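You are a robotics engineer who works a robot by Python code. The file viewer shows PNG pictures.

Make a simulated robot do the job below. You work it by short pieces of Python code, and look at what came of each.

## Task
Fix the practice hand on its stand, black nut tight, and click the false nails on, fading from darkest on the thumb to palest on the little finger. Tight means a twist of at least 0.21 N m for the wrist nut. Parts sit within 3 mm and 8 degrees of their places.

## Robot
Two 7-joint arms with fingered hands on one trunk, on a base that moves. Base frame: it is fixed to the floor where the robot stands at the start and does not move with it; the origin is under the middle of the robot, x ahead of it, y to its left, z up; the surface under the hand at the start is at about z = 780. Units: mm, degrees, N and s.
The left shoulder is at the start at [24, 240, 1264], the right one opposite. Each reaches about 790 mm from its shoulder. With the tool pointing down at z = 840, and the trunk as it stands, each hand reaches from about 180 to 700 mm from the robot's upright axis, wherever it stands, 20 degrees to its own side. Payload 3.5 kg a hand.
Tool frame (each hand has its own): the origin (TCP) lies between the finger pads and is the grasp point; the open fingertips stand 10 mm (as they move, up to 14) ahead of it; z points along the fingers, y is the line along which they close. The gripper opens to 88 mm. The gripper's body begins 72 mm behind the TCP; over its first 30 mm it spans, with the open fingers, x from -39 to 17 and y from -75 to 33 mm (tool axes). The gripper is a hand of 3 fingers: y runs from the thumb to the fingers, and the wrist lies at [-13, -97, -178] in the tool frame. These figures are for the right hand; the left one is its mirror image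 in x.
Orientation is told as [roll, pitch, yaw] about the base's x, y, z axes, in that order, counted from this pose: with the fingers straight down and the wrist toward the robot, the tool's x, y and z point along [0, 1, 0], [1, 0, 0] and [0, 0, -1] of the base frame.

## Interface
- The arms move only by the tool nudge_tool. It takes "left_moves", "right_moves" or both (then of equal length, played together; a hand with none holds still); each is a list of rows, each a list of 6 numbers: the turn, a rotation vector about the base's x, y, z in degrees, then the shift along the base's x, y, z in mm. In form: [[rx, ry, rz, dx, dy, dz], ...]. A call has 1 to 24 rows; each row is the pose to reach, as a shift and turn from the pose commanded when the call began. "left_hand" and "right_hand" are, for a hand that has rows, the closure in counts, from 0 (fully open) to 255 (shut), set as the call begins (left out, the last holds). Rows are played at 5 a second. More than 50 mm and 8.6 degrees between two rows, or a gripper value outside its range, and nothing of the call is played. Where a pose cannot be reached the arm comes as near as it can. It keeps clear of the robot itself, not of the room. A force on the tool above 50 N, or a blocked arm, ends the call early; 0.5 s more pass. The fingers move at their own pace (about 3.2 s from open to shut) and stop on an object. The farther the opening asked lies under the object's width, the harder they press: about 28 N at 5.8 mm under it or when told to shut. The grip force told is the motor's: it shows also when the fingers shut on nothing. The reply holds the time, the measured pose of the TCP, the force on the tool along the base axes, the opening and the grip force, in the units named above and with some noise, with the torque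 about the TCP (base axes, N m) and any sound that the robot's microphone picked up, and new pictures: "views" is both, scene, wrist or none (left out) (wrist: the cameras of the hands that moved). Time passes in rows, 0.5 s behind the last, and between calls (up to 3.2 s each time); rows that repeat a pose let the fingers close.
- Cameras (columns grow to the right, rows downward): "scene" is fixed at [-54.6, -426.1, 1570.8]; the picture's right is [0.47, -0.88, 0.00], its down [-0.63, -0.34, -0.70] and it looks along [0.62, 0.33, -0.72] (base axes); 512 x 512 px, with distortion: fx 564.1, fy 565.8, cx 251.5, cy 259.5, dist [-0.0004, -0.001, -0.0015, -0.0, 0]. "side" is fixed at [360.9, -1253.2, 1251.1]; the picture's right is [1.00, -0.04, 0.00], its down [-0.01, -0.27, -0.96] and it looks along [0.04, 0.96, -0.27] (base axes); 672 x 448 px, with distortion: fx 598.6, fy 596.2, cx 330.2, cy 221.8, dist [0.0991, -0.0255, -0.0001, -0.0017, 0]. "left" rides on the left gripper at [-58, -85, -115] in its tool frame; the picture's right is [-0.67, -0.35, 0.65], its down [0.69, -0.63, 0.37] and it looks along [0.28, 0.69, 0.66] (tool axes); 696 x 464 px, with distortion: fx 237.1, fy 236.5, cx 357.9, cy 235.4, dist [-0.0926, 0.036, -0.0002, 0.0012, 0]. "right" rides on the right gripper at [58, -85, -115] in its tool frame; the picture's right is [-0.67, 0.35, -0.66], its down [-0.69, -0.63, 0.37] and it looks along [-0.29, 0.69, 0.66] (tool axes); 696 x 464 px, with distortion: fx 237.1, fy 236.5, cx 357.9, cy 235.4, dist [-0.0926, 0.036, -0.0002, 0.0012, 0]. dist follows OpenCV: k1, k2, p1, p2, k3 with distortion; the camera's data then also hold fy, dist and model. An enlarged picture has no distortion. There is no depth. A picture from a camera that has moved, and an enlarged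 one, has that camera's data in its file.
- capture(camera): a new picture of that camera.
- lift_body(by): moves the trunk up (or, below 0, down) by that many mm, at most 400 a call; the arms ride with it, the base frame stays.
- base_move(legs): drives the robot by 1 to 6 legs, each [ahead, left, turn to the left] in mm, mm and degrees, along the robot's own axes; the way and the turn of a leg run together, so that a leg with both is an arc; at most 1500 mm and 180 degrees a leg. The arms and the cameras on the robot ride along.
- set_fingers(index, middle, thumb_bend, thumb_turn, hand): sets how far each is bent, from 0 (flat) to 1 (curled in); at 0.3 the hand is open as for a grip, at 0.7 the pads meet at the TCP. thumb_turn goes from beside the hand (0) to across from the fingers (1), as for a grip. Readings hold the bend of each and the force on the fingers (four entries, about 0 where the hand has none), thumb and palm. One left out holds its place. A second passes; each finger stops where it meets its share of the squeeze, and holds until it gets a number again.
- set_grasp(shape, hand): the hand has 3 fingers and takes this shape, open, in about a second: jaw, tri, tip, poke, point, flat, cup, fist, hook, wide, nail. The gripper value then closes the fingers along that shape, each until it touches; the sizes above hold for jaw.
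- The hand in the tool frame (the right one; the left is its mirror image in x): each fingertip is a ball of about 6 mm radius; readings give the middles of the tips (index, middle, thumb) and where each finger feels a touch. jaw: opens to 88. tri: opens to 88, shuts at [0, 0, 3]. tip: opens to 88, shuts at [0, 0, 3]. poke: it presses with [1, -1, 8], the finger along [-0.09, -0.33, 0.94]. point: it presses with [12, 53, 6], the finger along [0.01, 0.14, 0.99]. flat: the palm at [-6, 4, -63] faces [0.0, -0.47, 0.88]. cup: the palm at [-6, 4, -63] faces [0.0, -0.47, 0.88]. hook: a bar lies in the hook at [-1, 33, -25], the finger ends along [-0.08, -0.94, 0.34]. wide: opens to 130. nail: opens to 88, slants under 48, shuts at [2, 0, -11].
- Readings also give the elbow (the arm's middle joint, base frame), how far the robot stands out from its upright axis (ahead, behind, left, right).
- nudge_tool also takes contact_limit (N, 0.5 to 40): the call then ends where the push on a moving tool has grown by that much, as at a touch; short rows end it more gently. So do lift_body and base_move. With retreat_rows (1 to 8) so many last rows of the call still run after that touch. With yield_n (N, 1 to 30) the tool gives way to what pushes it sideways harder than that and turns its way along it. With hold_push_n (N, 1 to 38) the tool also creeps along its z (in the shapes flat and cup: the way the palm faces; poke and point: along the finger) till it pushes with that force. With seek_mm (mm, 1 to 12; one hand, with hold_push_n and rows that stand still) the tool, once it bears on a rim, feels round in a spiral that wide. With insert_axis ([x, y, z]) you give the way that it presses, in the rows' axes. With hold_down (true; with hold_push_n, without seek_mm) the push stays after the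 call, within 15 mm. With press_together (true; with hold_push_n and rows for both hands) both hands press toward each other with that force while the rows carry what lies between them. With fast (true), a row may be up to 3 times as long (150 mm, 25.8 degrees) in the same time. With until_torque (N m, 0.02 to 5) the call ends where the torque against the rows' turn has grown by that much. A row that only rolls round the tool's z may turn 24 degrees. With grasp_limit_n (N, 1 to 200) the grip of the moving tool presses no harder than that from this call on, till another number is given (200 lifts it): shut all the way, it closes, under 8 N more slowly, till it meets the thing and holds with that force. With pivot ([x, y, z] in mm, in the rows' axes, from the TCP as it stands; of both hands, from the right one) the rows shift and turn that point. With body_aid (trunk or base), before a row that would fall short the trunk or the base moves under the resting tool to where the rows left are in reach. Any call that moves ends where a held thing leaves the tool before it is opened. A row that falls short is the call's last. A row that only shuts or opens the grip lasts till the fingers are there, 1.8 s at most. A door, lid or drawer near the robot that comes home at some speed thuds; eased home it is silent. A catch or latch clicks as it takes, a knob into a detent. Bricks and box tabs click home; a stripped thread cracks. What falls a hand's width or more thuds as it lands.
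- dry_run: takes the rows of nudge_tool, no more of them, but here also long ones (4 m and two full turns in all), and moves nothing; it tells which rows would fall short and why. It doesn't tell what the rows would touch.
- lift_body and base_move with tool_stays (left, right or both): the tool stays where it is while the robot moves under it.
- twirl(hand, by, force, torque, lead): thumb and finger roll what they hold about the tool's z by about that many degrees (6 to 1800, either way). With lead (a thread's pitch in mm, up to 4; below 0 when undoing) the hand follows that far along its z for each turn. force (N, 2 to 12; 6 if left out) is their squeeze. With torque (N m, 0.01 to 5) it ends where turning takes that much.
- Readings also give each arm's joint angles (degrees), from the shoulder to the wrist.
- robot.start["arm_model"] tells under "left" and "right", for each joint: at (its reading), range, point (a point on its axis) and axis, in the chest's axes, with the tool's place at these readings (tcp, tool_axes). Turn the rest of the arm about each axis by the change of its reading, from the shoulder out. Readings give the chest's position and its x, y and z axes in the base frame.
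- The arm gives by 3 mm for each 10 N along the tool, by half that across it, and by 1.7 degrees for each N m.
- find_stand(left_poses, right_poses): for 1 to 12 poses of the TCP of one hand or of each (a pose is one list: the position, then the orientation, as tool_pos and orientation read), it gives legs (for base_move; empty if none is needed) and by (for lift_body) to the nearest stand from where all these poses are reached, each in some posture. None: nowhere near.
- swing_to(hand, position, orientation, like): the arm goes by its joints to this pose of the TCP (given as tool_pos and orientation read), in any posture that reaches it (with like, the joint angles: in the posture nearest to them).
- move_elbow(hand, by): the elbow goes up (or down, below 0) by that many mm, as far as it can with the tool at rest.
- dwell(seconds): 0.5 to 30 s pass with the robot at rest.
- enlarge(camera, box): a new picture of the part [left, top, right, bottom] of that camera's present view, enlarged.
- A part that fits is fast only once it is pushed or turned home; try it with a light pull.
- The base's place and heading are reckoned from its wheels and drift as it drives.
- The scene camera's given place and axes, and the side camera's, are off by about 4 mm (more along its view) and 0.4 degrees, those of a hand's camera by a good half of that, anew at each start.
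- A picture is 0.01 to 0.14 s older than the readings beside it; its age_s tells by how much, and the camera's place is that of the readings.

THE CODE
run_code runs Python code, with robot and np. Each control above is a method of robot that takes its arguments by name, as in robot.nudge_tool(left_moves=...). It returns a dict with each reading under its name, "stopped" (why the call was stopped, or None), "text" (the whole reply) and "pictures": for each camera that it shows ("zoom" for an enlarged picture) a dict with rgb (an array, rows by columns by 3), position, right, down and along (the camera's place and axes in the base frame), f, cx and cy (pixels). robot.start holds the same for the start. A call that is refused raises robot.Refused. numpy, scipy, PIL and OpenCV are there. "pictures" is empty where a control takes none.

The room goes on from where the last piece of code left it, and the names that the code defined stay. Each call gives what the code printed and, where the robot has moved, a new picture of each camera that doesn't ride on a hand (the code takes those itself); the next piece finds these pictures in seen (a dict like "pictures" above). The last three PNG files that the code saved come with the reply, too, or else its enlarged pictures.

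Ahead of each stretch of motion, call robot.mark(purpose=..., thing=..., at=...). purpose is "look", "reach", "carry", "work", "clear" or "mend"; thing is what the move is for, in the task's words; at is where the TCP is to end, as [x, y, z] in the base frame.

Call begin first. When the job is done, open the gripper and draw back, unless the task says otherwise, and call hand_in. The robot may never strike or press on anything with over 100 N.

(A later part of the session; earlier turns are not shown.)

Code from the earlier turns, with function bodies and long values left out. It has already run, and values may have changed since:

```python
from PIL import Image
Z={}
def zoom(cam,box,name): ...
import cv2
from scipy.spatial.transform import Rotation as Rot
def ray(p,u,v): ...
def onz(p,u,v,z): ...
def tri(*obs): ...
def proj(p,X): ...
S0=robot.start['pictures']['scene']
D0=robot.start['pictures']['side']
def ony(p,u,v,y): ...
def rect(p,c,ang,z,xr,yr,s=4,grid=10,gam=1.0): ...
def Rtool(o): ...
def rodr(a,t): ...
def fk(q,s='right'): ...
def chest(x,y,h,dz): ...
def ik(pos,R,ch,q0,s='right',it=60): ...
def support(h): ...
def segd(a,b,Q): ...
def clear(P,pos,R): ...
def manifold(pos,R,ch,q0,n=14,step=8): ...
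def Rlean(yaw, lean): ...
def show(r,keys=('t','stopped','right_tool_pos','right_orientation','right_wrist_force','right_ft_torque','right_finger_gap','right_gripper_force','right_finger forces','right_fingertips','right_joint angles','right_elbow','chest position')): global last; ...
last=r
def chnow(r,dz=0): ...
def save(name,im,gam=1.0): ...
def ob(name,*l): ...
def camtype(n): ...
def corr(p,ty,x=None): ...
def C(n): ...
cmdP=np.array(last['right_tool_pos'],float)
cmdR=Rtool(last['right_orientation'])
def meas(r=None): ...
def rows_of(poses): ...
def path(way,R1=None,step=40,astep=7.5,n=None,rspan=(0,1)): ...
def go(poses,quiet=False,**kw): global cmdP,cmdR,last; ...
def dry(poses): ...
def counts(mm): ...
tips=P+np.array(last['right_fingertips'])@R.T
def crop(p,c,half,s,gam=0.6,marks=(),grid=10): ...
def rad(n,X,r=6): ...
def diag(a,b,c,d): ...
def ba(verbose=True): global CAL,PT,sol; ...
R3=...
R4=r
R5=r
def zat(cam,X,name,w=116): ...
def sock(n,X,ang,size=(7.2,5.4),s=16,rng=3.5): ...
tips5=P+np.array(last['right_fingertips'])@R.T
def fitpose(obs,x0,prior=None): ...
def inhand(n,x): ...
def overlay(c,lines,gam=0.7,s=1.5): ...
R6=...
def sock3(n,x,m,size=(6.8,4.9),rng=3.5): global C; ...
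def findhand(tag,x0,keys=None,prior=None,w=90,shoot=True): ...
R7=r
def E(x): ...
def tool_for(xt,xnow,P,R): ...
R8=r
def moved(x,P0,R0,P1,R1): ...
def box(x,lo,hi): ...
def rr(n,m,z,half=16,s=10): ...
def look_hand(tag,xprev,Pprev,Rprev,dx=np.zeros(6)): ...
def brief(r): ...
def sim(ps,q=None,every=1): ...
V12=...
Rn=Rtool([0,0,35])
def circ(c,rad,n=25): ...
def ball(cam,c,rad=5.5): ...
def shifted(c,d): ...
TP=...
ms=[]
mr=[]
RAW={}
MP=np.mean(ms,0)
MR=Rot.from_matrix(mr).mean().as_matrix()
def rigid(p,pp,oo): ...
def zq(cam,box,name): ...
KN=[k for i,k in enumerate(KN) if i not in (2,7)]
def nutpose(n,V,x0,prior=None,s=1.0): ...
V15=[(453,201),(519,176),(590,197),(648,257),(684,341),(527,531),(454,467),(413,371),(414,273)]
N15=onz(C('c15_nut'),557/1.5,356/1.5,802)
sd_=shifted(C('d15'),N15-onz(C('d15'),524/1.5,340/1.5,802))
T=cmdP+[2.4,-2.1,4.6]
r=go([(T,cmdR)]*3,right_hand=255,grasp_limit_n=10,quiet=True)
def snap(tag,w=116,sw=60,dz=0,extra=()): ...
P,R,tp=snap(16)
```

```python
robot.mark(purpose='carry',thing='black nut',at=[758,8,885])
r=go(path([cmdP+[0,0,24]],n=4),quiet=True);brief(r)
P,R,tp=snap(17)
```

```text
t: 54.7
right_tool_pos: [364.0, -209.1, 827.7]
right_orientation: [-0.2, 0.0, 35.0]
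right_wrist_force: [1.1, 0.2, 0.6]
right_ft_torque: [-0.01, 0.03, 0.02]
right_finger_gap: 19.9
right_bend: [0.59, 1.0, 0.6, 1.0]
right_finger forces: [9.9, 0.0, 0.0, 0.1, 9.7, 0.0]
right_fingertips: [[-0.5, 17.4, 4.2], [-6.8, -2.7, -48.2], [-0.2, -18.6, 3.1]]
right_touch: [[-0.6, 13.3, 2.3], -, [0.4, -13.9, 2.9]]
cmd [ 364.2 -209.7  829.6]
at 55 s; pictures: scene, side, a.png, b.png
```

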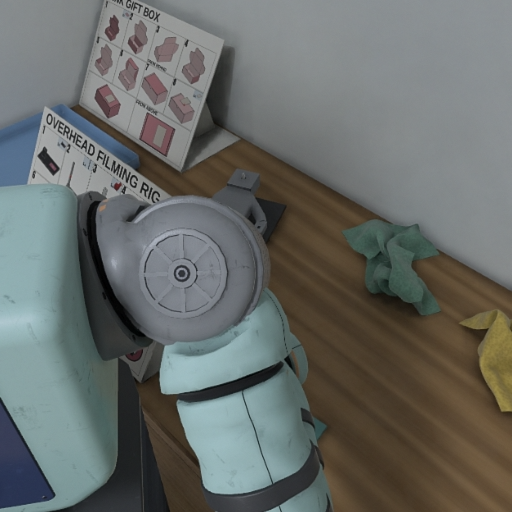

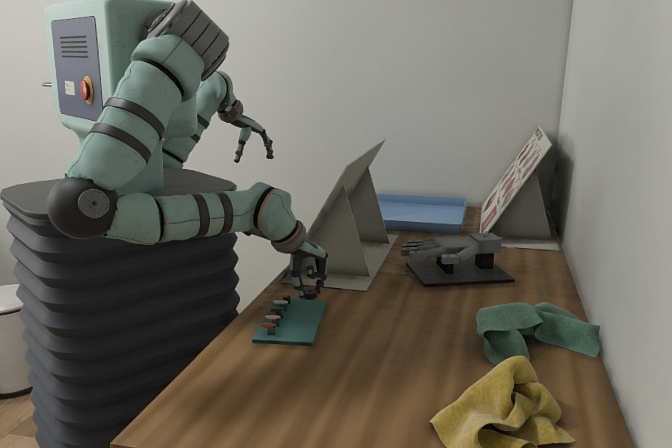

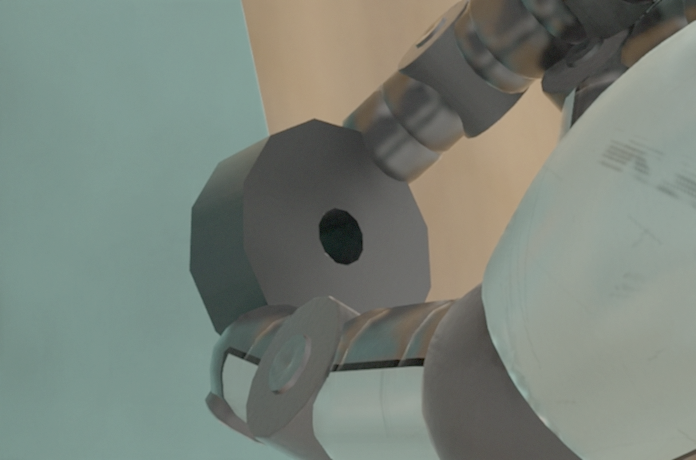

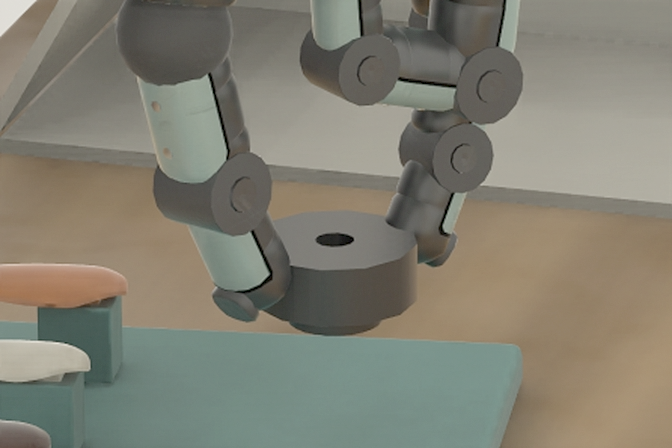

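```python
ps=path([[570,-235,895],[735,-25,905],[758.5,8.5,898]],Rn,n=17);sim(ps,every=2);dry(ps)
r=go(ps,quiet=True);show(r);print(cmdP)
P,R,tp=snap(18,w=140,sw=60,dz=-15)
```

```text
[ 372. -211.  832.] 0.0 [-43.  16.   2. 133.  34. -60.  16.] [  62. -432. 1048.] ('fing', 107)
[ 418. -216.  847.] 0.0 [-37.  22.   6. 131.  42. -66.  19.] [ 108. -442. 1036.] ('fing', 104)
[ 486. -221.  867.] 0.0 [-27.  29.  12. 125.  52. -72.  23.] [ 176. -448. 1029.] ('cam', 123)
[ 553. -208.  885.] 0.0 [-15.  35.  13. 116.  58. -76.  25.] [ 245. -435. 1027.] ('cam', 107)
[ 612. -172.  896.] 0.0 [ -2.  37.   9. 106.  59. -79.  26.] [ 307. -400. 1026.] ('cam', 94)
[ 660. -121.  900.] 0.0 [ 11.  36.   5.  94.  56. -80.  26.] [ 356. -350. 1029.] ('cam', 104)
[703. -65. 903.] 0.0 [ 24.  33.   1.  80.  52. -77.  25.] [ 397. -293. 1044.] ('fore2', 108)
[743. -14. 902.] 0.0 [ 37.  30.  -3.  61.  49. -70.  20.] [ 429. -235. 1072.] ('fore', 82)
[758.   8. 898.] 0.0 [ 43.  28.  -4.  50.  47. -64.  16.] [ 441. -206. 1091.] ('fore', 67)
min clearance ('fore', 67) max err 0.0
['every row is in reach']
t: 59.3
right_tool_pos: [758.5, 8.1, 895.1]
right_orientation: [-0.1, -0.1, 35.1]
right_wrist_force: [0.3, 0.1, -0.4]
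right_ft_torque: [-0.01, -0.01, -0.03]
right_finger_gap: 19.8
right_gripper_force: 10.2
right_bend: [0.59, 1.0, 0.6, 1.0]
right_finger forces: [9.8, 0.0, 0.1, 0.0, 9.9, 0.0]
right_fingertips: [[-0.3, 16.1, 3.6], [-7.3, -1.9, -49.0], [-0.2, -18.6, 3.1]]
right_touch: [[0.2, 12.5, 2.8], -, [0.9, -13.6, 3.1]]
right_joint angles: [42.5, 28.2, -4.0, 51.3, 46.2, -64.9, 16.7]
right_elbow: [437.9, -209.6, 1088.6]
right joints allow a turn about the tool's z of: [70.0, -30.0]
robot x, y, heading: [27.3, -75.2, 36.7]
chest position: [18.5, -85.4, 1265.5]
stops so far: 1
[758.5   8.5 898. ]
at 59 s; pictures: scene, side, a.png, b.png
```

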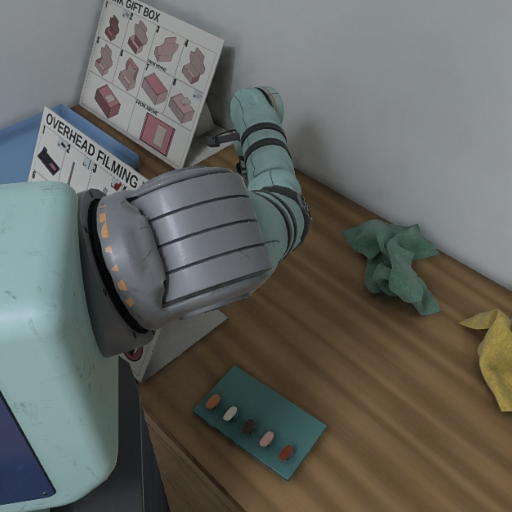

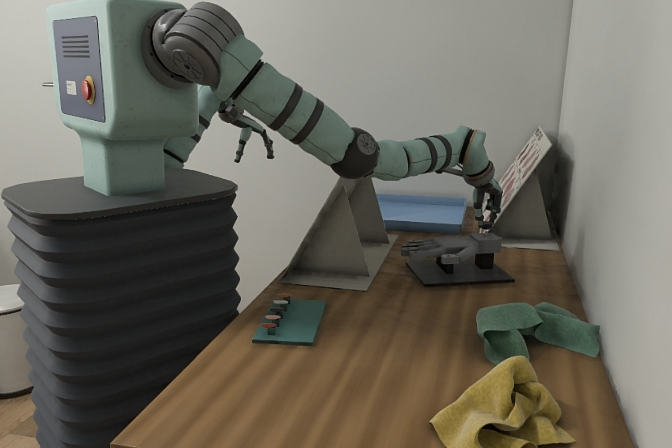

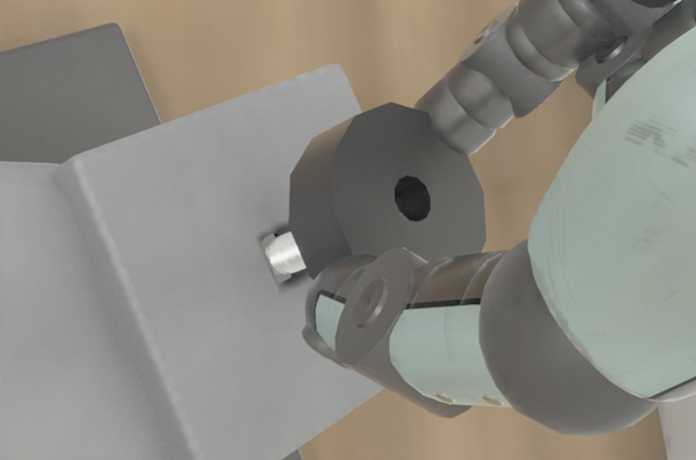

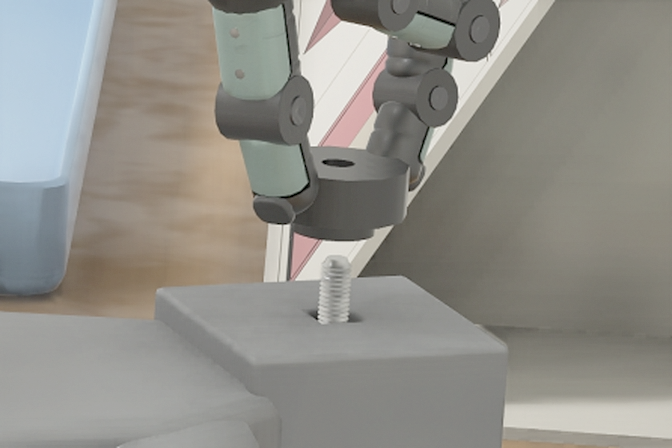

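```python
def vert(*obs):
    A=[];b=[]
    for p,u,v in obs:
        o,d=ray(p,u,v);n=np.array([-d[1],d[0]]);n/=np.linalg.norm(n);A.append(n);b.append(n@o[:2])
    return np.linalg.lstsq(np.array(A),np.array(b),rcond=None)[0]
print('nut',tri((C('c18_t'),412.5,199),(C('d18'),338,163)),vert((C('c18_t'),412.5,199),(C('d18'),338,163)))
print('bolt',vert((C('c18_t'),298,250),(C('d18'),335.5,285)))
print(nutpose('c18_t',[(354,117),(391,102),(433,115),(469,153),(484,200),(485,243),(335,207),(334,155)],[0,0,893.5,0,0,0])[::2])
save('a',np.hstack([crop(Z['c18_t'],(290,255),40,8,1.0,[(298,250)]),crop(Z['d18'],(335,240),80,4,0.6,[(335.5,285),(338,163)])]))
```

```text
nut (array([757.15,   8.36, 894.49]), [0.65, 0.65]) [756.64   8.3 ]
bolt [757.51   7.51]
(array([757.25,   7.92, 895.35,  -1.18,   1.31, -11.38]), array([0.76, 0.08, 0.84, 0.64, 0.6 , 0.29]))
at 59 s; pictures: a.png
```

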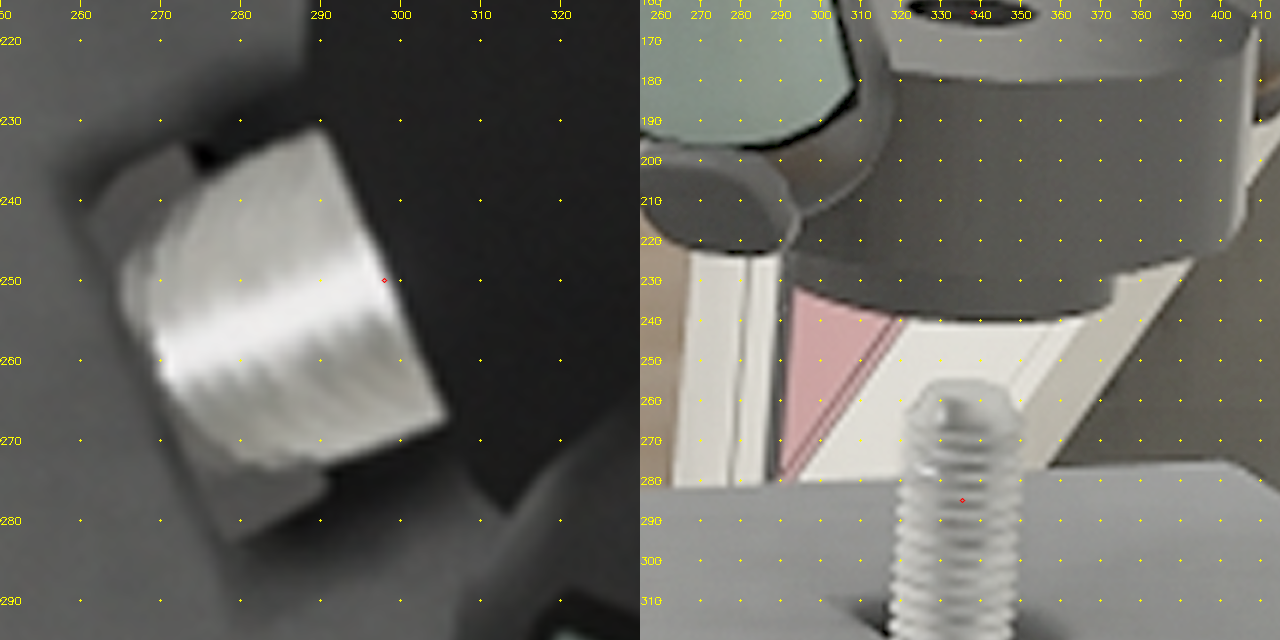

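```python
c0=cmdP.copy()
r=go([(c0+[1.0,-0.7,-dz],cmdR) for dz in (2.5,5,6.5,8,9,10,11,12,13)],contact_limit=2.5,quiet=True);brief(r)
P,R,tp=snap(19,w=140,sw=60,dz=-8)
```

```text
t: 61.8
right_tool_pos: [757.4, 6.9, 882.6]
right_orientation: [-0.1, -0.2, 35.1]
right_wrist_force: [1.5, 1.0, 0.1]
right_ft_torque: [0.03, -0.04, 0.0]
right_finger_gap: 19.8
right_bend: [0.59, 1.0, 0.6, 1.0]
right_finger forces: [10.8, 0.1, 0.0, 0.1, 9.2, 0.1]
right_fingertips: [[0.1, 16.9, 3.9], [-7.3, -1.9, -49.0], [-0.2, -17.5, 1.7]]
right_touch: [[-0.1, 14.3, 4.1], -, [-0.4, -13.4, 3.2]]
stopped in row 9 (right hand): the force on the tool changed by as much as was asked; the commanded pose now lies on the row's line, as far along as the tool got
cmd [757.4   6.9 882.6]
at 62 s; pictures: scene, side, a.png, b.png
```

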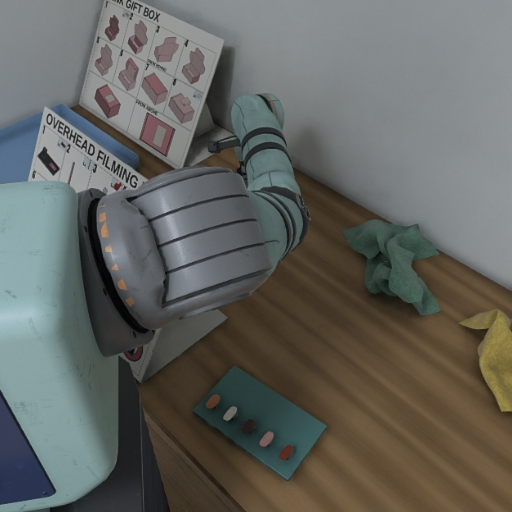

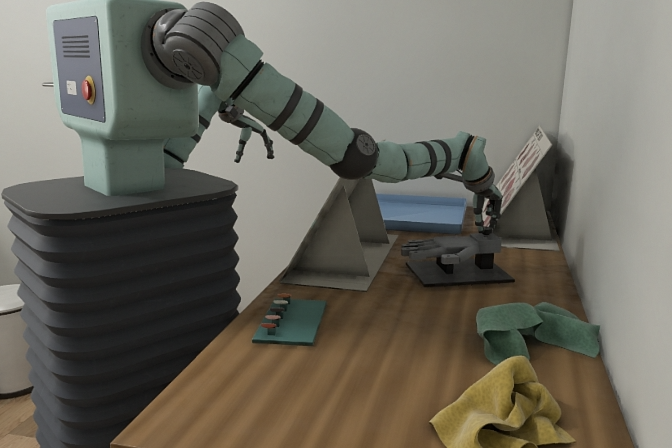

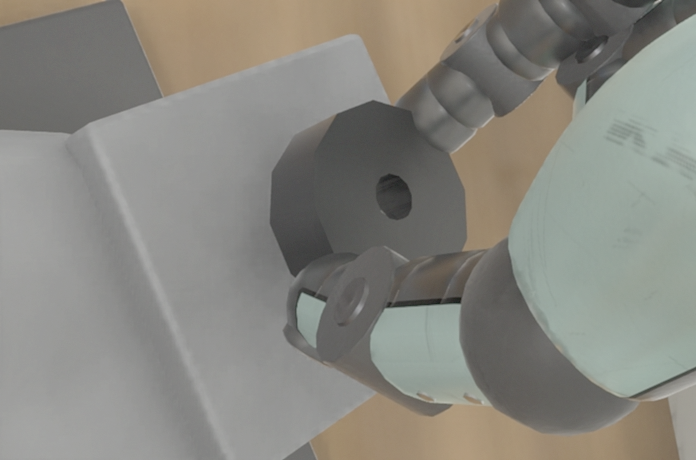

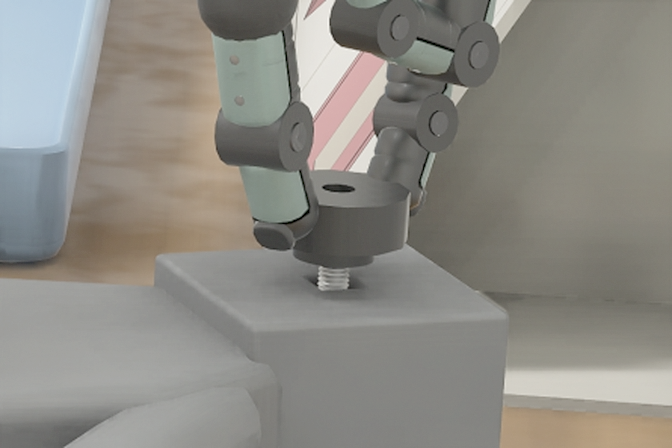

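```python
robot.mark(purpose='work',thing='black nut',at=[758,7.5,876])
r=go([(cmdP+[0.6,0.4,0],cmdR)]*5,hold_push_n=3,quiet=True);brief(r)
P,R,tp=snap(20,w=140,sw=60,dz=-8)
```

```text
t: 63.0
right_tool_pos: [759.4, 7.3, 880.9]
right_orientation: [-0.1, -0.2, 35.1]
right_wrist_force: [-0.9, -1.6, 3.7]
right_mean force: [-0.08, -0.8, 1.42]
right_ft_torque: [0.01, 0.01, 0.01]
right_finger_gap: 19.7
right_bend: [0.59, 1.0, 0.6, 1.0]
right_finger forces: [9.8, 0.0, 0.0, 0.0, 11.0, 0.0]
right_fingertips: [[0.1, 16.9, 3.9], [-7.3, -1.9, -49.0], [-0.5, -17.5, 2.3]]
right_touch: [[0.3, 13.2, 3.5], -, [0.1, -13.4, 2.0]]
cmd [759.4   7.3 880.9]
at 63 s; pictures: scene, side, a.png, b.png
```

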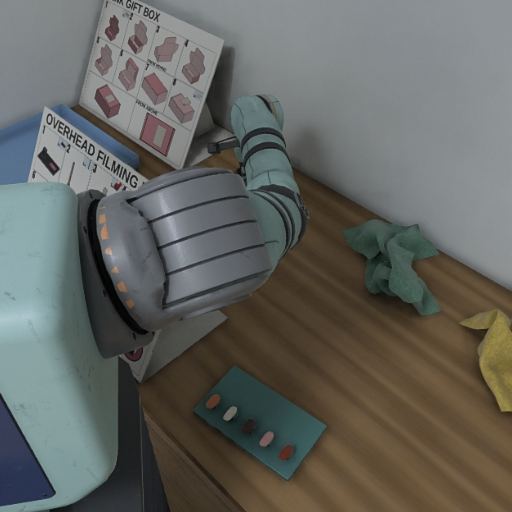

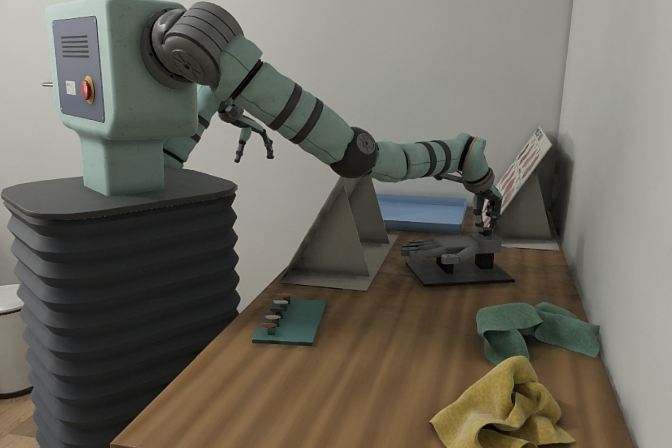

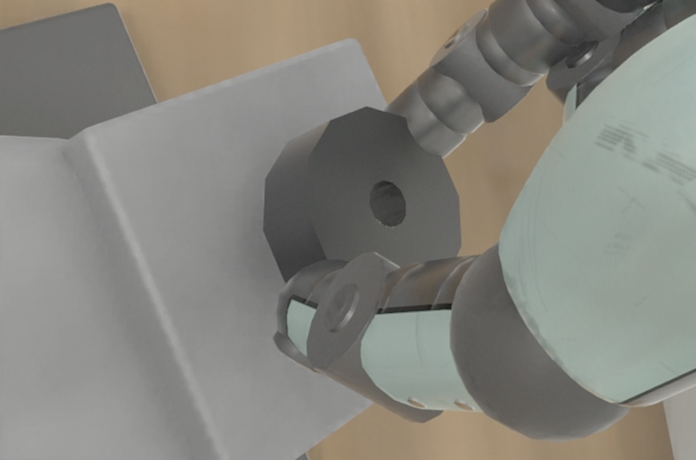

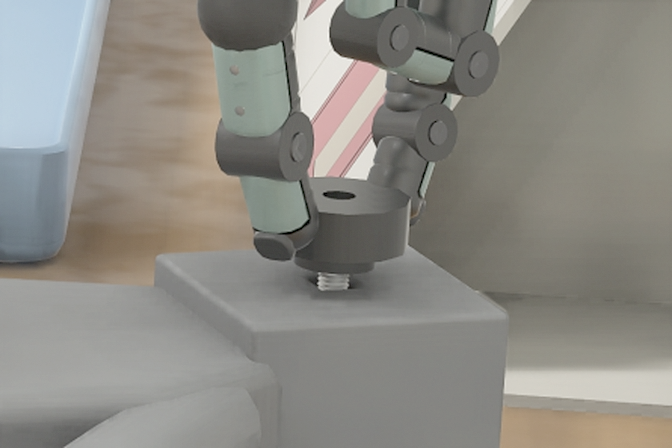

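```python
zq('side',[457,205,517,245],'dn0')
r=robot.twirl(hand='right',by=360,force=6,torque=0.15,lead=1.0);last=r;cmdP,cmdR=meas(r);brief(r)
zq('side',[457,205,517,245],'dn1');P,R,tp=snap(21,w=140,sw=60,dz=-8)
save('b',np.hstack([Z['dn0']['rgb'],Z['dn1']['rgb']]),0.6)
```

```text
t: 83.5
right_tool_pos: [758.2, 8.8, 876.7]
right_orientation: [-0.1, -0.1, 35.1]
right_wrist_force: [-0.9, -0.2, -0.3]
right_ft_torque: [0.04, 0.0, 0.0]
right_finger_gap: 28.2
right_bend: [0.56, 0.96, 0.6, 1.0]
right_finger forces: [0.1, 0.0, 0.1, 0.1, 0.0, 0.1]
right_fingertips: [[5.8, 20.9, 3.8], [-5.9, -2.9, -43.2], [-7.1, -20.1, 3.2]]
fingers rolled: 358.0
strokes: 10
cmd [758.2   8.8 876.7]
at 84 s; pictures: scene, side, a.png, b.png
```

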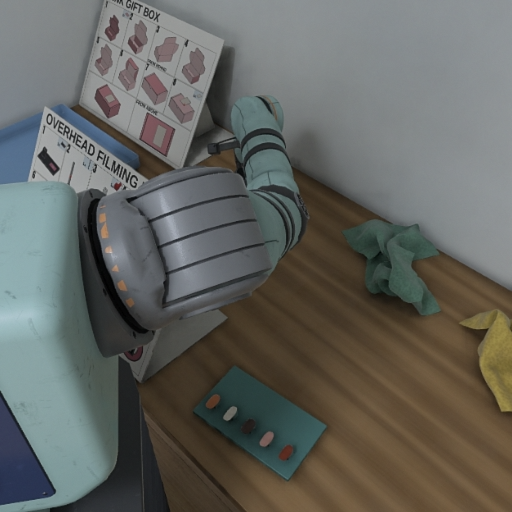

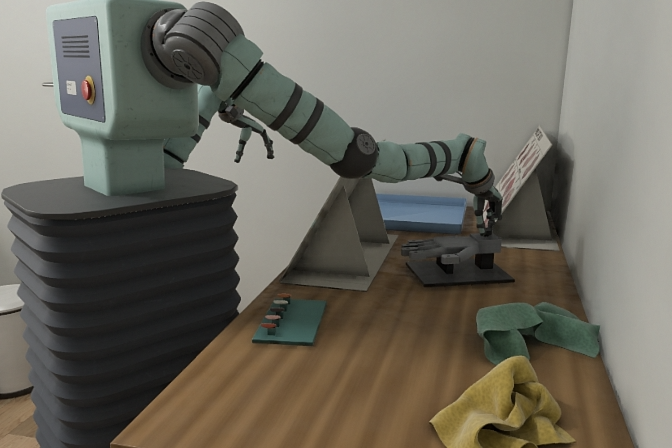

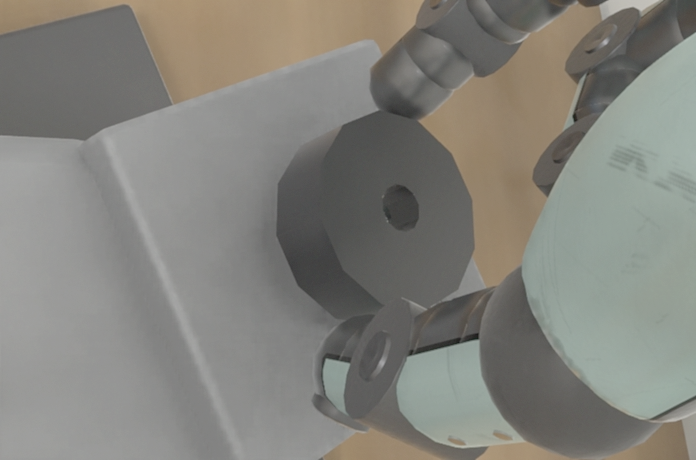

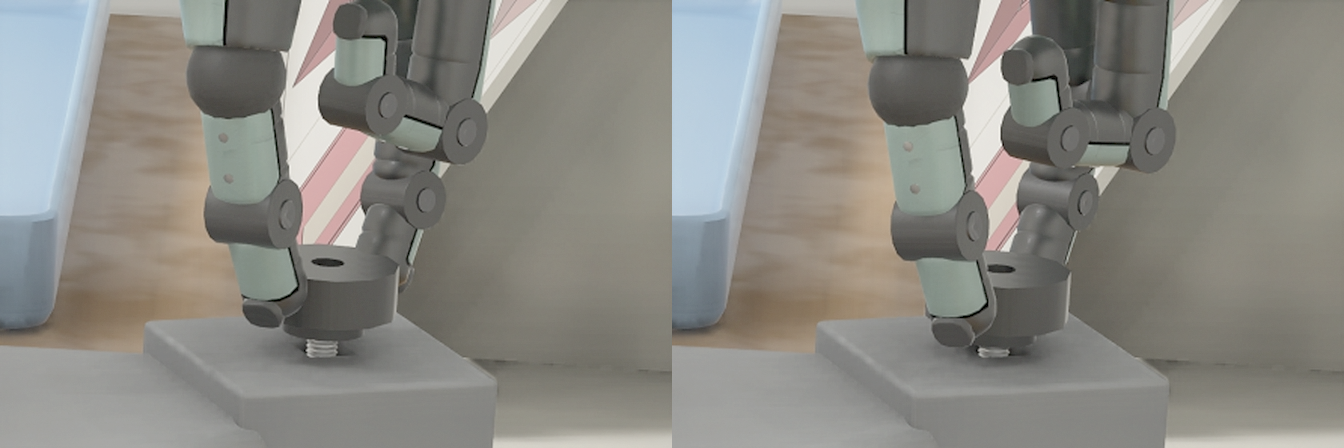

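```python
sim([(cmdP,Rtool([0,0,y])) for y in range(35,-36,-5)],every=2)
r=robot.twirl(hand='right',by=1080,force=6,torque=0.1,lead=1.25);last=r;cmdP,cmdR=meas(r);brief(r)
zq('side',[457,205,517,245],'dn2');P,R,tp=snap(22,w=140,sw=60,dz=-8)
save('b',np.hstack([Z['dn1']['rgb'],Z['dn2']['rgb']]),0.6)
```

```text
[758.   9. 877.] 0.1 [ 43.  27.  -5.  46.  46. -60.  14.] [ 440. -201. 1088.] ('fore', 62)
[758.   9. 877.] 0.0 [ 42.  26.  -5.  49.  36. -62.  29.] [ 434. -197. 1082.] ('fore', 52)
[758.   9. 877.] 0.0 [ 43.  24.  -4.  50.  28. -66.  44.] [ 430. -188. 1080.] ('fore', 40)
[758.   9. 877.] 0.0 [ 44.  22.  -3.  48.  20. -70.  57.] [ 427. -175. 1081.] ('fore', 27)
[758.   9. 877.] 0.0 [ 46.  19.  -2.  45.  14. -74.  70.] [ 427. -159. 1086.] ('fore', 16)
[758.   9. 877.] 0.0 [ 50.  18.  -1.  39.   9. -77.  81.] [ 429. -141. 1098.] ('fore', 10)
[758.   9. 877.] 0.1 [ 55.  16.  -1.  29.   5. -79.  93.] [ 434. -120. 1120.] ('fore', 19)
[758.   9. 877.] 4.7 [ 63.  16.  -3.  15.   4. -78. 105.] [ 443.  -85. 1174.] ('fore', 51)
min clearance ('fore', 10) max err 4.7
t: 139.3
right_tool_pos: [759.6, 8.7, 875.2]
right_orientation: [0.1, 0.5, -2.5]
right_wrist_force: [-0.7, -0.1, 0.7]
right_mean force: [0.49, 0.08, 0.13]
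right_ft_torque: [-0.02, 0.02, -0.01]
right_finger_gap: 30.2
right_bend: [0.55, 0.95, 0.56, 1.0]
right_finger forces: [0.0, 0.1, 0.1, 0.0, 0.0, 0.0]
right_fingertips: [[0.1, 20.7, 3.7], [-7.3, -3.1, -41.8], [0.2, -21.9, 3.3]]
the trunk leant on something, up to 7 N
fingers rolled: 839.0
strokes: 22
stopped: the twist at the wrist rose to the torque asked for
cmd [759.6   8.7 875.2]
at 139 s; pictures: scene, side, a.png, b.png
```

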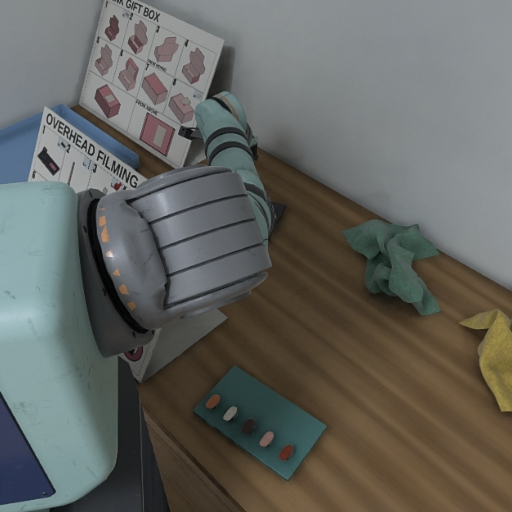

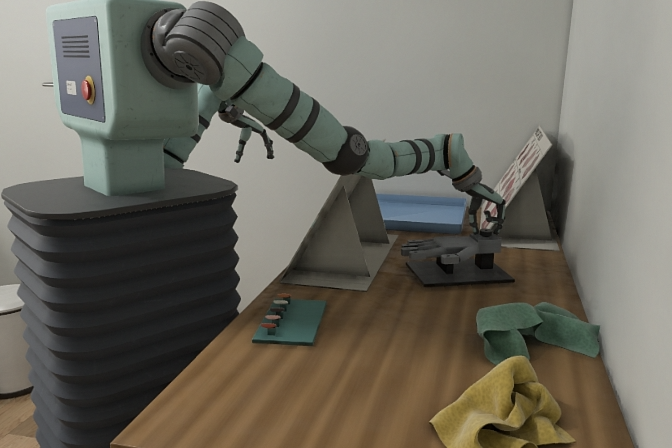

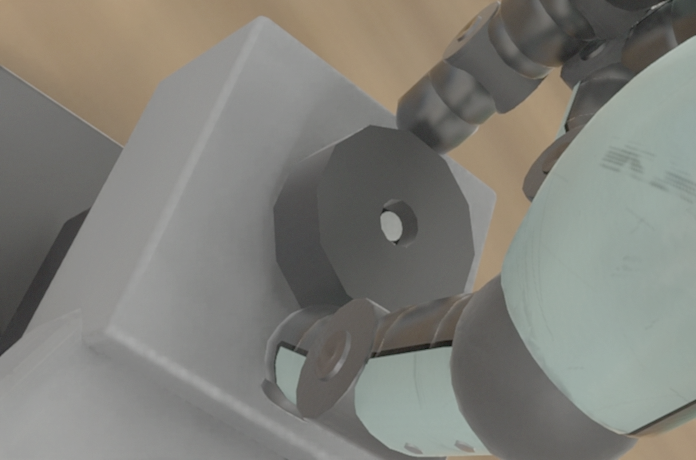

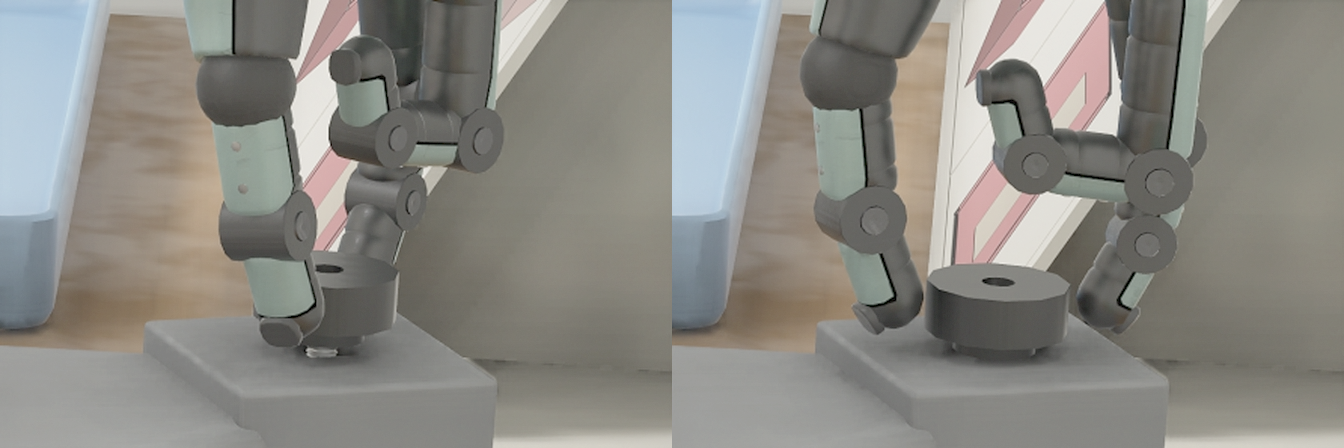

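```python
print(r['text'])
D1=robot.capture(camera='side')['pictures']['side'];S1=robot.capture(camera='scene')['pictures']['scene']
def nrm(a): a=a.astype(float).mean(2);return a/np.median(a)
dd=np.clip(128+200*(nrm(D1['rgb'])-nrm(D0['rgb'])),0,255).astype(np.uint8);ds=np.clip(128+200*(nrm(S1['rgb'])-nrm(S0['rgb'])),0,255).astype(np.uint8)
Image.fromarray(np.hstack([np.pad(dd,((0,64),(0,0))),ds])).save('a.png')
save('b',zq('side',[270,110,420,210],'d22card'),0.7)
save('c',zq('scene',[80,330,262,512],'s22col'),0.6)
```

```text
t: 139.3
left_tool_pos: [232.7, 274.1, 1002.2]
left_orientation: [0.1, 0.1, 36.7]
left_wrist_force: [-0.6, 0.5, -1.0]
left_mean force: [0.25, -0.11, 0.17]
left_ft_torque: [-0.03, 0.01, 0.02]
left_finger_gap: 87.7
left_gripper_force: 0.1
left_shape: jaw
left_bend: [0.3, 0.3, 0.3, 0.97]
left_finger forces: [0.0, 0.0, 0.0, 0.1, 0.0, 0.0]
left_fingertips: [[-4.5, 48.6, 2.6], [8.9, 50.4, 3.1], [0.1, -50.5, 1.2]]
left_joint angles: [8.0, -7.3, -10.0, 136.8, 37.0, -134.8, 53.2]
left_elbow: [-24.0, 128.7, 970.8]
right_tool_pos: [759.6, 8.7, 875.2]
right_orientation: [0.1, 0.5, -2.5]
right_wrist_force: [-0.7, -0.1, 0.7]
right_mean force: [0.49, 0.08, 0.13]
right_ft_torque: [-0.02, 0.02, -0.01]
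right_finger_gap: 30.2
right_gripper_force: 0.1
right_shape: tip
right_bend: [0.55, 0.95, 0.56, 1.0]
right_finger forces: [0.0, 0.1, 0.1, 0.0, 0.0, 0.0]
right_fingertips: [[0.1, 20.7, 3.7], [-7.3, -3.1, -41.8], [0.2, -21.9, 3.3]]
right_joint angles: [46.1, 19.9, -1.7, 45.4, 15.5, -72.8, 65.9]
right_elbow: [426.1, -162.9, 1086.1]
the trunk leant on something, up to 7 N
trunk travel left (down, up): [-340.0, 115.0]
robot x, y, heading: [27.3, -75.2, 36.7]
stands out: [674.0, 259.0, 301.0, 406.0]
chest position: [17.3, -86.7, 1265.3]
chest axes: [[0.8011, 0.5973, -0.0386], [-0.5977, 0.8017, 0.0006], [0.0313, 0.0226, 0.9993]]
stops so far: 1
fingers rolled: 839.0
strokes: 22
stopped: the twist at the wrist rose to the torque asked for
at 139 s; pictures: a.png, b.png, c.png
```

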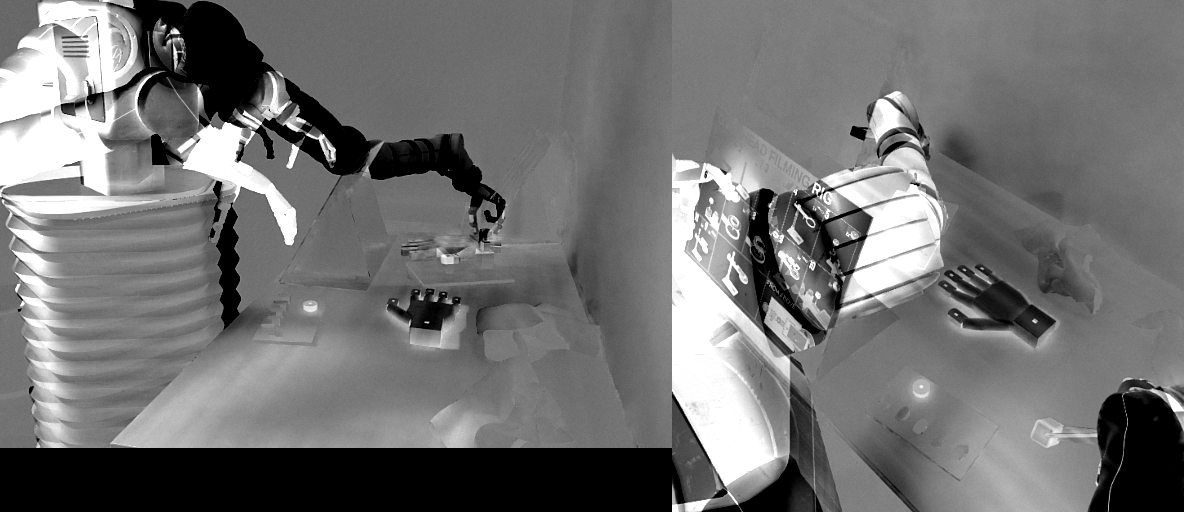

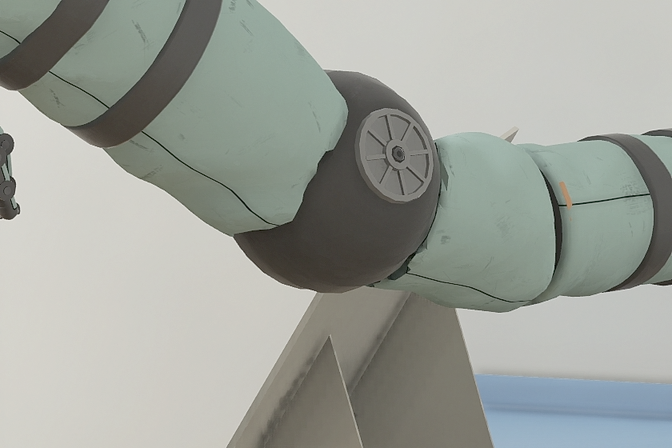

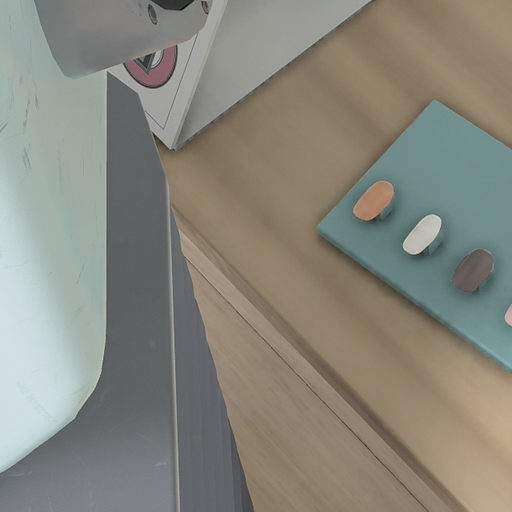

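```python
print('card corner before/after',onz(C('s_floor'),1178-1024,127,787),onz(C('s22col'),172,150,787))
xn,_,_=nutpose('c22_t',[(336,144),(370,124),(410,131),(445,163),(469,207),(474,255),(324,250),(317,194),(353,296)],[0,0,877,0,0,0],np.array([99,99,1,.2,.2,99]));print(xn)
print(onz(C('c22_t'),398,221.5,877),[(xn[5]+15+30*k) for k in range(4)])
```

```text
card corner before/after [299.06 -48.33 787.  ] [297.63 -48.08 787.  ]
[758.78   7.9  876.4    0.2    0.27 -10.31]
[758.43   8.85 877.  ] [np.float64(4.691871366018406), np.float64(34.691871366018404), np.float64(64.6918713660184), np.float64(94.6918713660184)]
at 139 s; pictures: none, as the robot has not moved
```

```python
robot.mark(purpose='work',thing='black nut',at=[758.4,8.2,875.5])
ps=path([[758.6,8.2,875.6]],Rtool([0,0,64.7]),n=11);sim(ps,every=3);dry(ps)
r=go(ps,right_hand=counts(42),quiet=True);show(r)
P,R,tp=snap(23,w=140,sw=60,dz=-3)
```

```text
[759.   9. 875.] 0.0 [ 45.  22.  -3.  47.  20. -69.  55.] [ 428. -173. 1083.] ('fore', 27)
[759.   8. 875.] 0.0 [ 43.  26.  -4.  47.  38. -61.  25.] [ 436. -196. 1085.] ('fore', 53)
[759.   8. 876.] 0.1 [ 47.  29.  -3.  38.  60. -59. -11.] [ 451. -195. 1105.] ('up', 70)
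[759.   8. 876.] 0.5 [ 59.  29.   1.  11.  73. -59. -46.] [ 473. -161. 1162.] ('up', 88)
min clearance ('fore', 21) max err 0.5
['every row is in reach']
t: 142.1
right_tool_pos: [759.5, 8.2, 875.2]
right_orientation: [0.1, -0.5, 64.6]
right_wrist_force: [0.8, 0.1, 0.6]
right_ft_torque: [-0.03, 0.01, 0.01]
right_finger_gap: 40.9
right_gripper_force: 0.0
right_bend: [0.5, 0.93, 0.52, 1.0]
right_finger forces: [0.1, 0.1, 0.0, 0.0, 0.0, 0.1]
right_fingertips: [[0.5, 27.2, 3.8], [-7.0, -3.4, -38.8], [0.0, -28.0, 3.4]]
right_joint angles: [57.1, 28.9, 2.0, 15.5, 72.0, -60.8, -43.6]
right_elbow: [472.3, -167.2, 1153.3]
right joints allow a turn about the tool's z of: [90.0, 0.0]
robot x, y, heading: [27.3, -75.2, 36.7]
chest position: [17.6, -86.8, 1265.3]
stops so far: 1
at 142 s; pictures: scene, side, a.png, b.png
```

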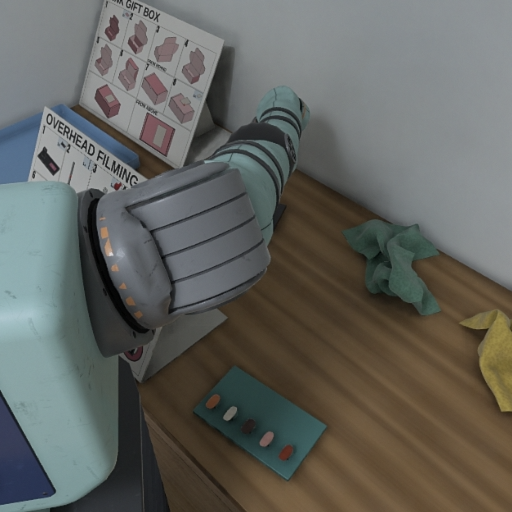

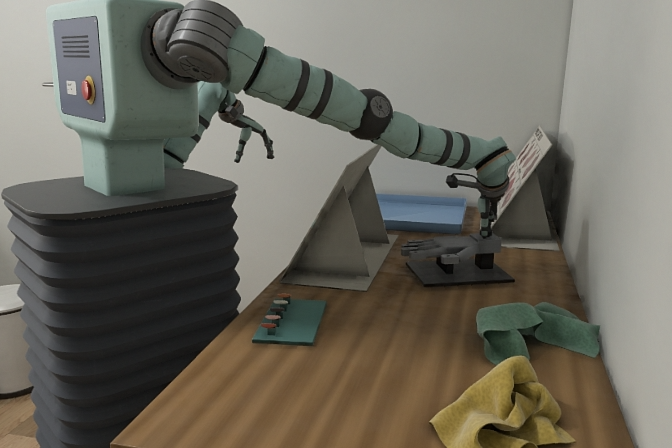

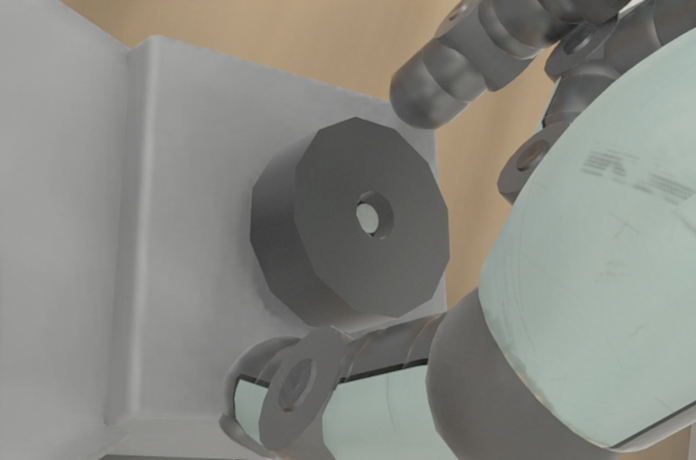

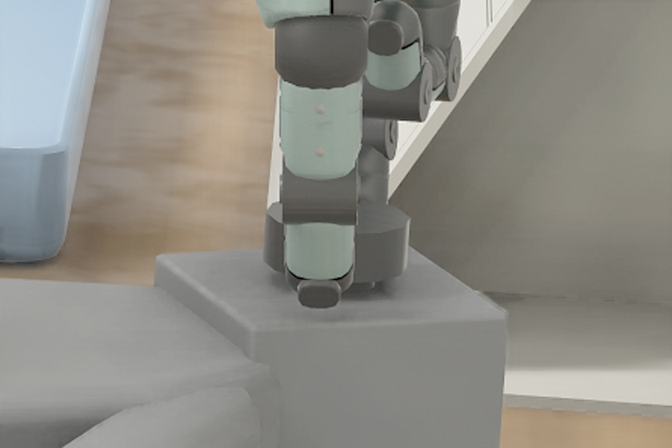

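```python
xn23,_,_=nutpose('c23_t',[(319,131),(355,117),(395,130),(430,165),(448,209),(450,259),(432,299),(395,318),(352,310),(314,272),(295,219),(296,167)],[0,0,877,0,0,0],np.array([99,99,1,.2,.2,99]));print(xn23,R.T@(xn23[:3]-P))
T=cmdP+np.r_[np.clip(xn23[:2]-P[:2],-1.5,1.5),0]
r=go([(T,cmdR)]*4,right_hand=255,grasp_limit_n=200,quiet=True);brief(r)
r=go([(T,Rtool([0,0,64.7-1.6*i])) for i in range(1,25)],until_torque=0.27,quiet=True);show(r)
P,R,tp=snap(24,w=140,sw=60,dz=-3)
```

```text
[759.39   8.62 875.7    0.05  -0.13 -12.3 ] [ 0.28  0.34 -0.5 ]
t: 144.6
right_tool_pos: [759.3, 8.9, 874.6]
right_orientation: [0.2, -0.4, 64.6]
right_wrist_force: [0.5, 2.1, -1.1]
right_mean force: [-0.58, 1.39, -0.19]
right_ft_torque: [0.0, 0.01, -0.01]
right_finger_gap: 19.7
right_bend: [0.61, 1.0, 0.58, 1.0]
right_finger forces: [27.7, 0.0, 0.0, 0.0, 24.9, 0.0]
right_fingertips: [[1.1, 15.9, 3.3], [-7.0, -3.0, -48.0], [0.5, -17.2, 1.9]]
right_touch: [[0.9, 13.1, 3.0], -, [0.3, -13.9, 1.3]]
the trunk leant on something, up to 5 N
cmd [758.49   8.62 875.6 ]
t: 149.1
right_tool_pos: [759.1, 9.2, 874.5]
right_orientation: [0.0, -0.3, 46.2]
right_wrist_force: [3.4, 0.9, 0.6]
right_ft_torque: [0.0, -0.03, 0.28]
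right_finger_gap: 18.3
right_gripper_force: 27.5
right_bend: [0.61, 1.0, 0.58, 1.0]
right_finger forces: [27.8, 0.0, 0.1, 0.0, 24.9, 0.0]
right_fingertips: [[-0.2, 16.1, 3.1], [-6.8, -2.2, -48.7], [1.3, -17.0, 2.2]]
right_touch: [[0.3, 12.9, 3.2], -, [0.8, -14.5, 2.3]]
right_joint angles: [44.5, 28.3, -3.2, 42.3, 56.1, -60.0, -4.7]
right_elbow: [443.5, -204.2, 1096.7]
right joints allow a turn about the tool's z of: [70.0, -20.0]
the trunk leant on something, up to 8 N
robot x, y, heading: [27.4, -75.2, 36.7]
chest position: [17.8, -87.0, 1264.1]
stops so far: 1
stopped in row 13 (right hand): the torque grew by the amount asked; the commanded pose is now the measured one
at 149 s; pictures: scene, side, a.png, b.png
```

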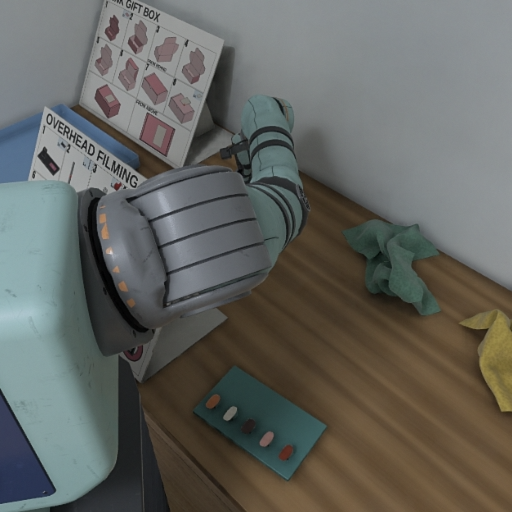

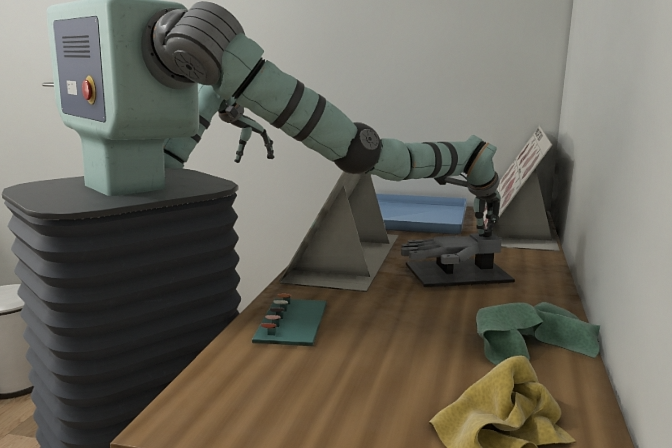

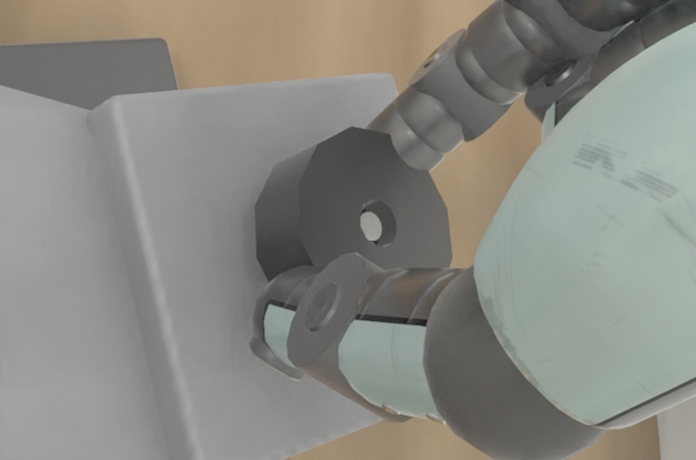

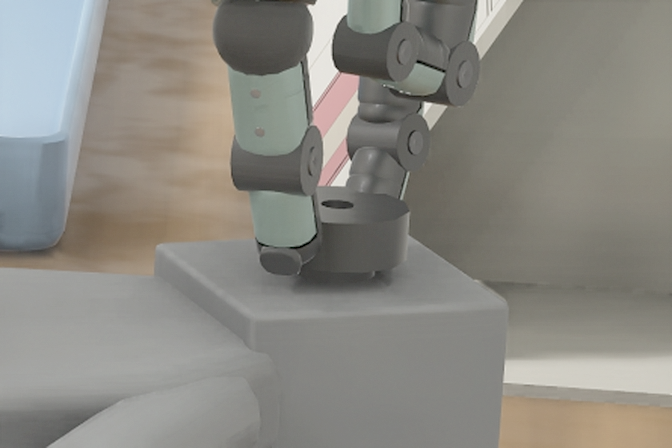

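```python
xn24,_,_=nutpose('c24_t',[(316,146),(351,126),(430,172),(448,209),(300,188),(301,240)],[0,0,876,0,0,0],np.array([99,99,1,.2,.2,99]));print(xn24)
p=zq('side',[398,220,524,304],'d24_stand')
save('a',np.vstack([Z['d_stand']['rgb'],p['rgb']]),0.6)
for c_ in [(143,345),(615,318),(50,230)]:
    a=Z['d_stand']['rgb'][c_[1]-20:c_[1]+20,c_[0]-25:c_[0]+25].mean(2).astype(np.float32);b=p['rgb'][c_[1]-40:c_[1]+40,c_[0]-45:c_[0]+45].mean(2).astype(np.float32)
    m=cv2.matchTemplate(b,a,cv2.TM_CCOEFF_NORMED);print(c_,np.array(cv2.minMaxLoc(m)[3])-20,m.max())
save('b',robot.capture(camera='left')['pictures']['left'],0.6)
save('c',zq('side',[130,230,330,400],'d24_col'),0.6)
```

```text
[759.44   8.16 876.19  -0.08  -0.05   4.75]
(143, 345) [0 0] 0.9609744
(615, 318) [0 0] 0.9937616
(50, 230) [0 0] 0.990296
at 149 s; pictures: a.png, b.png, c.png
```

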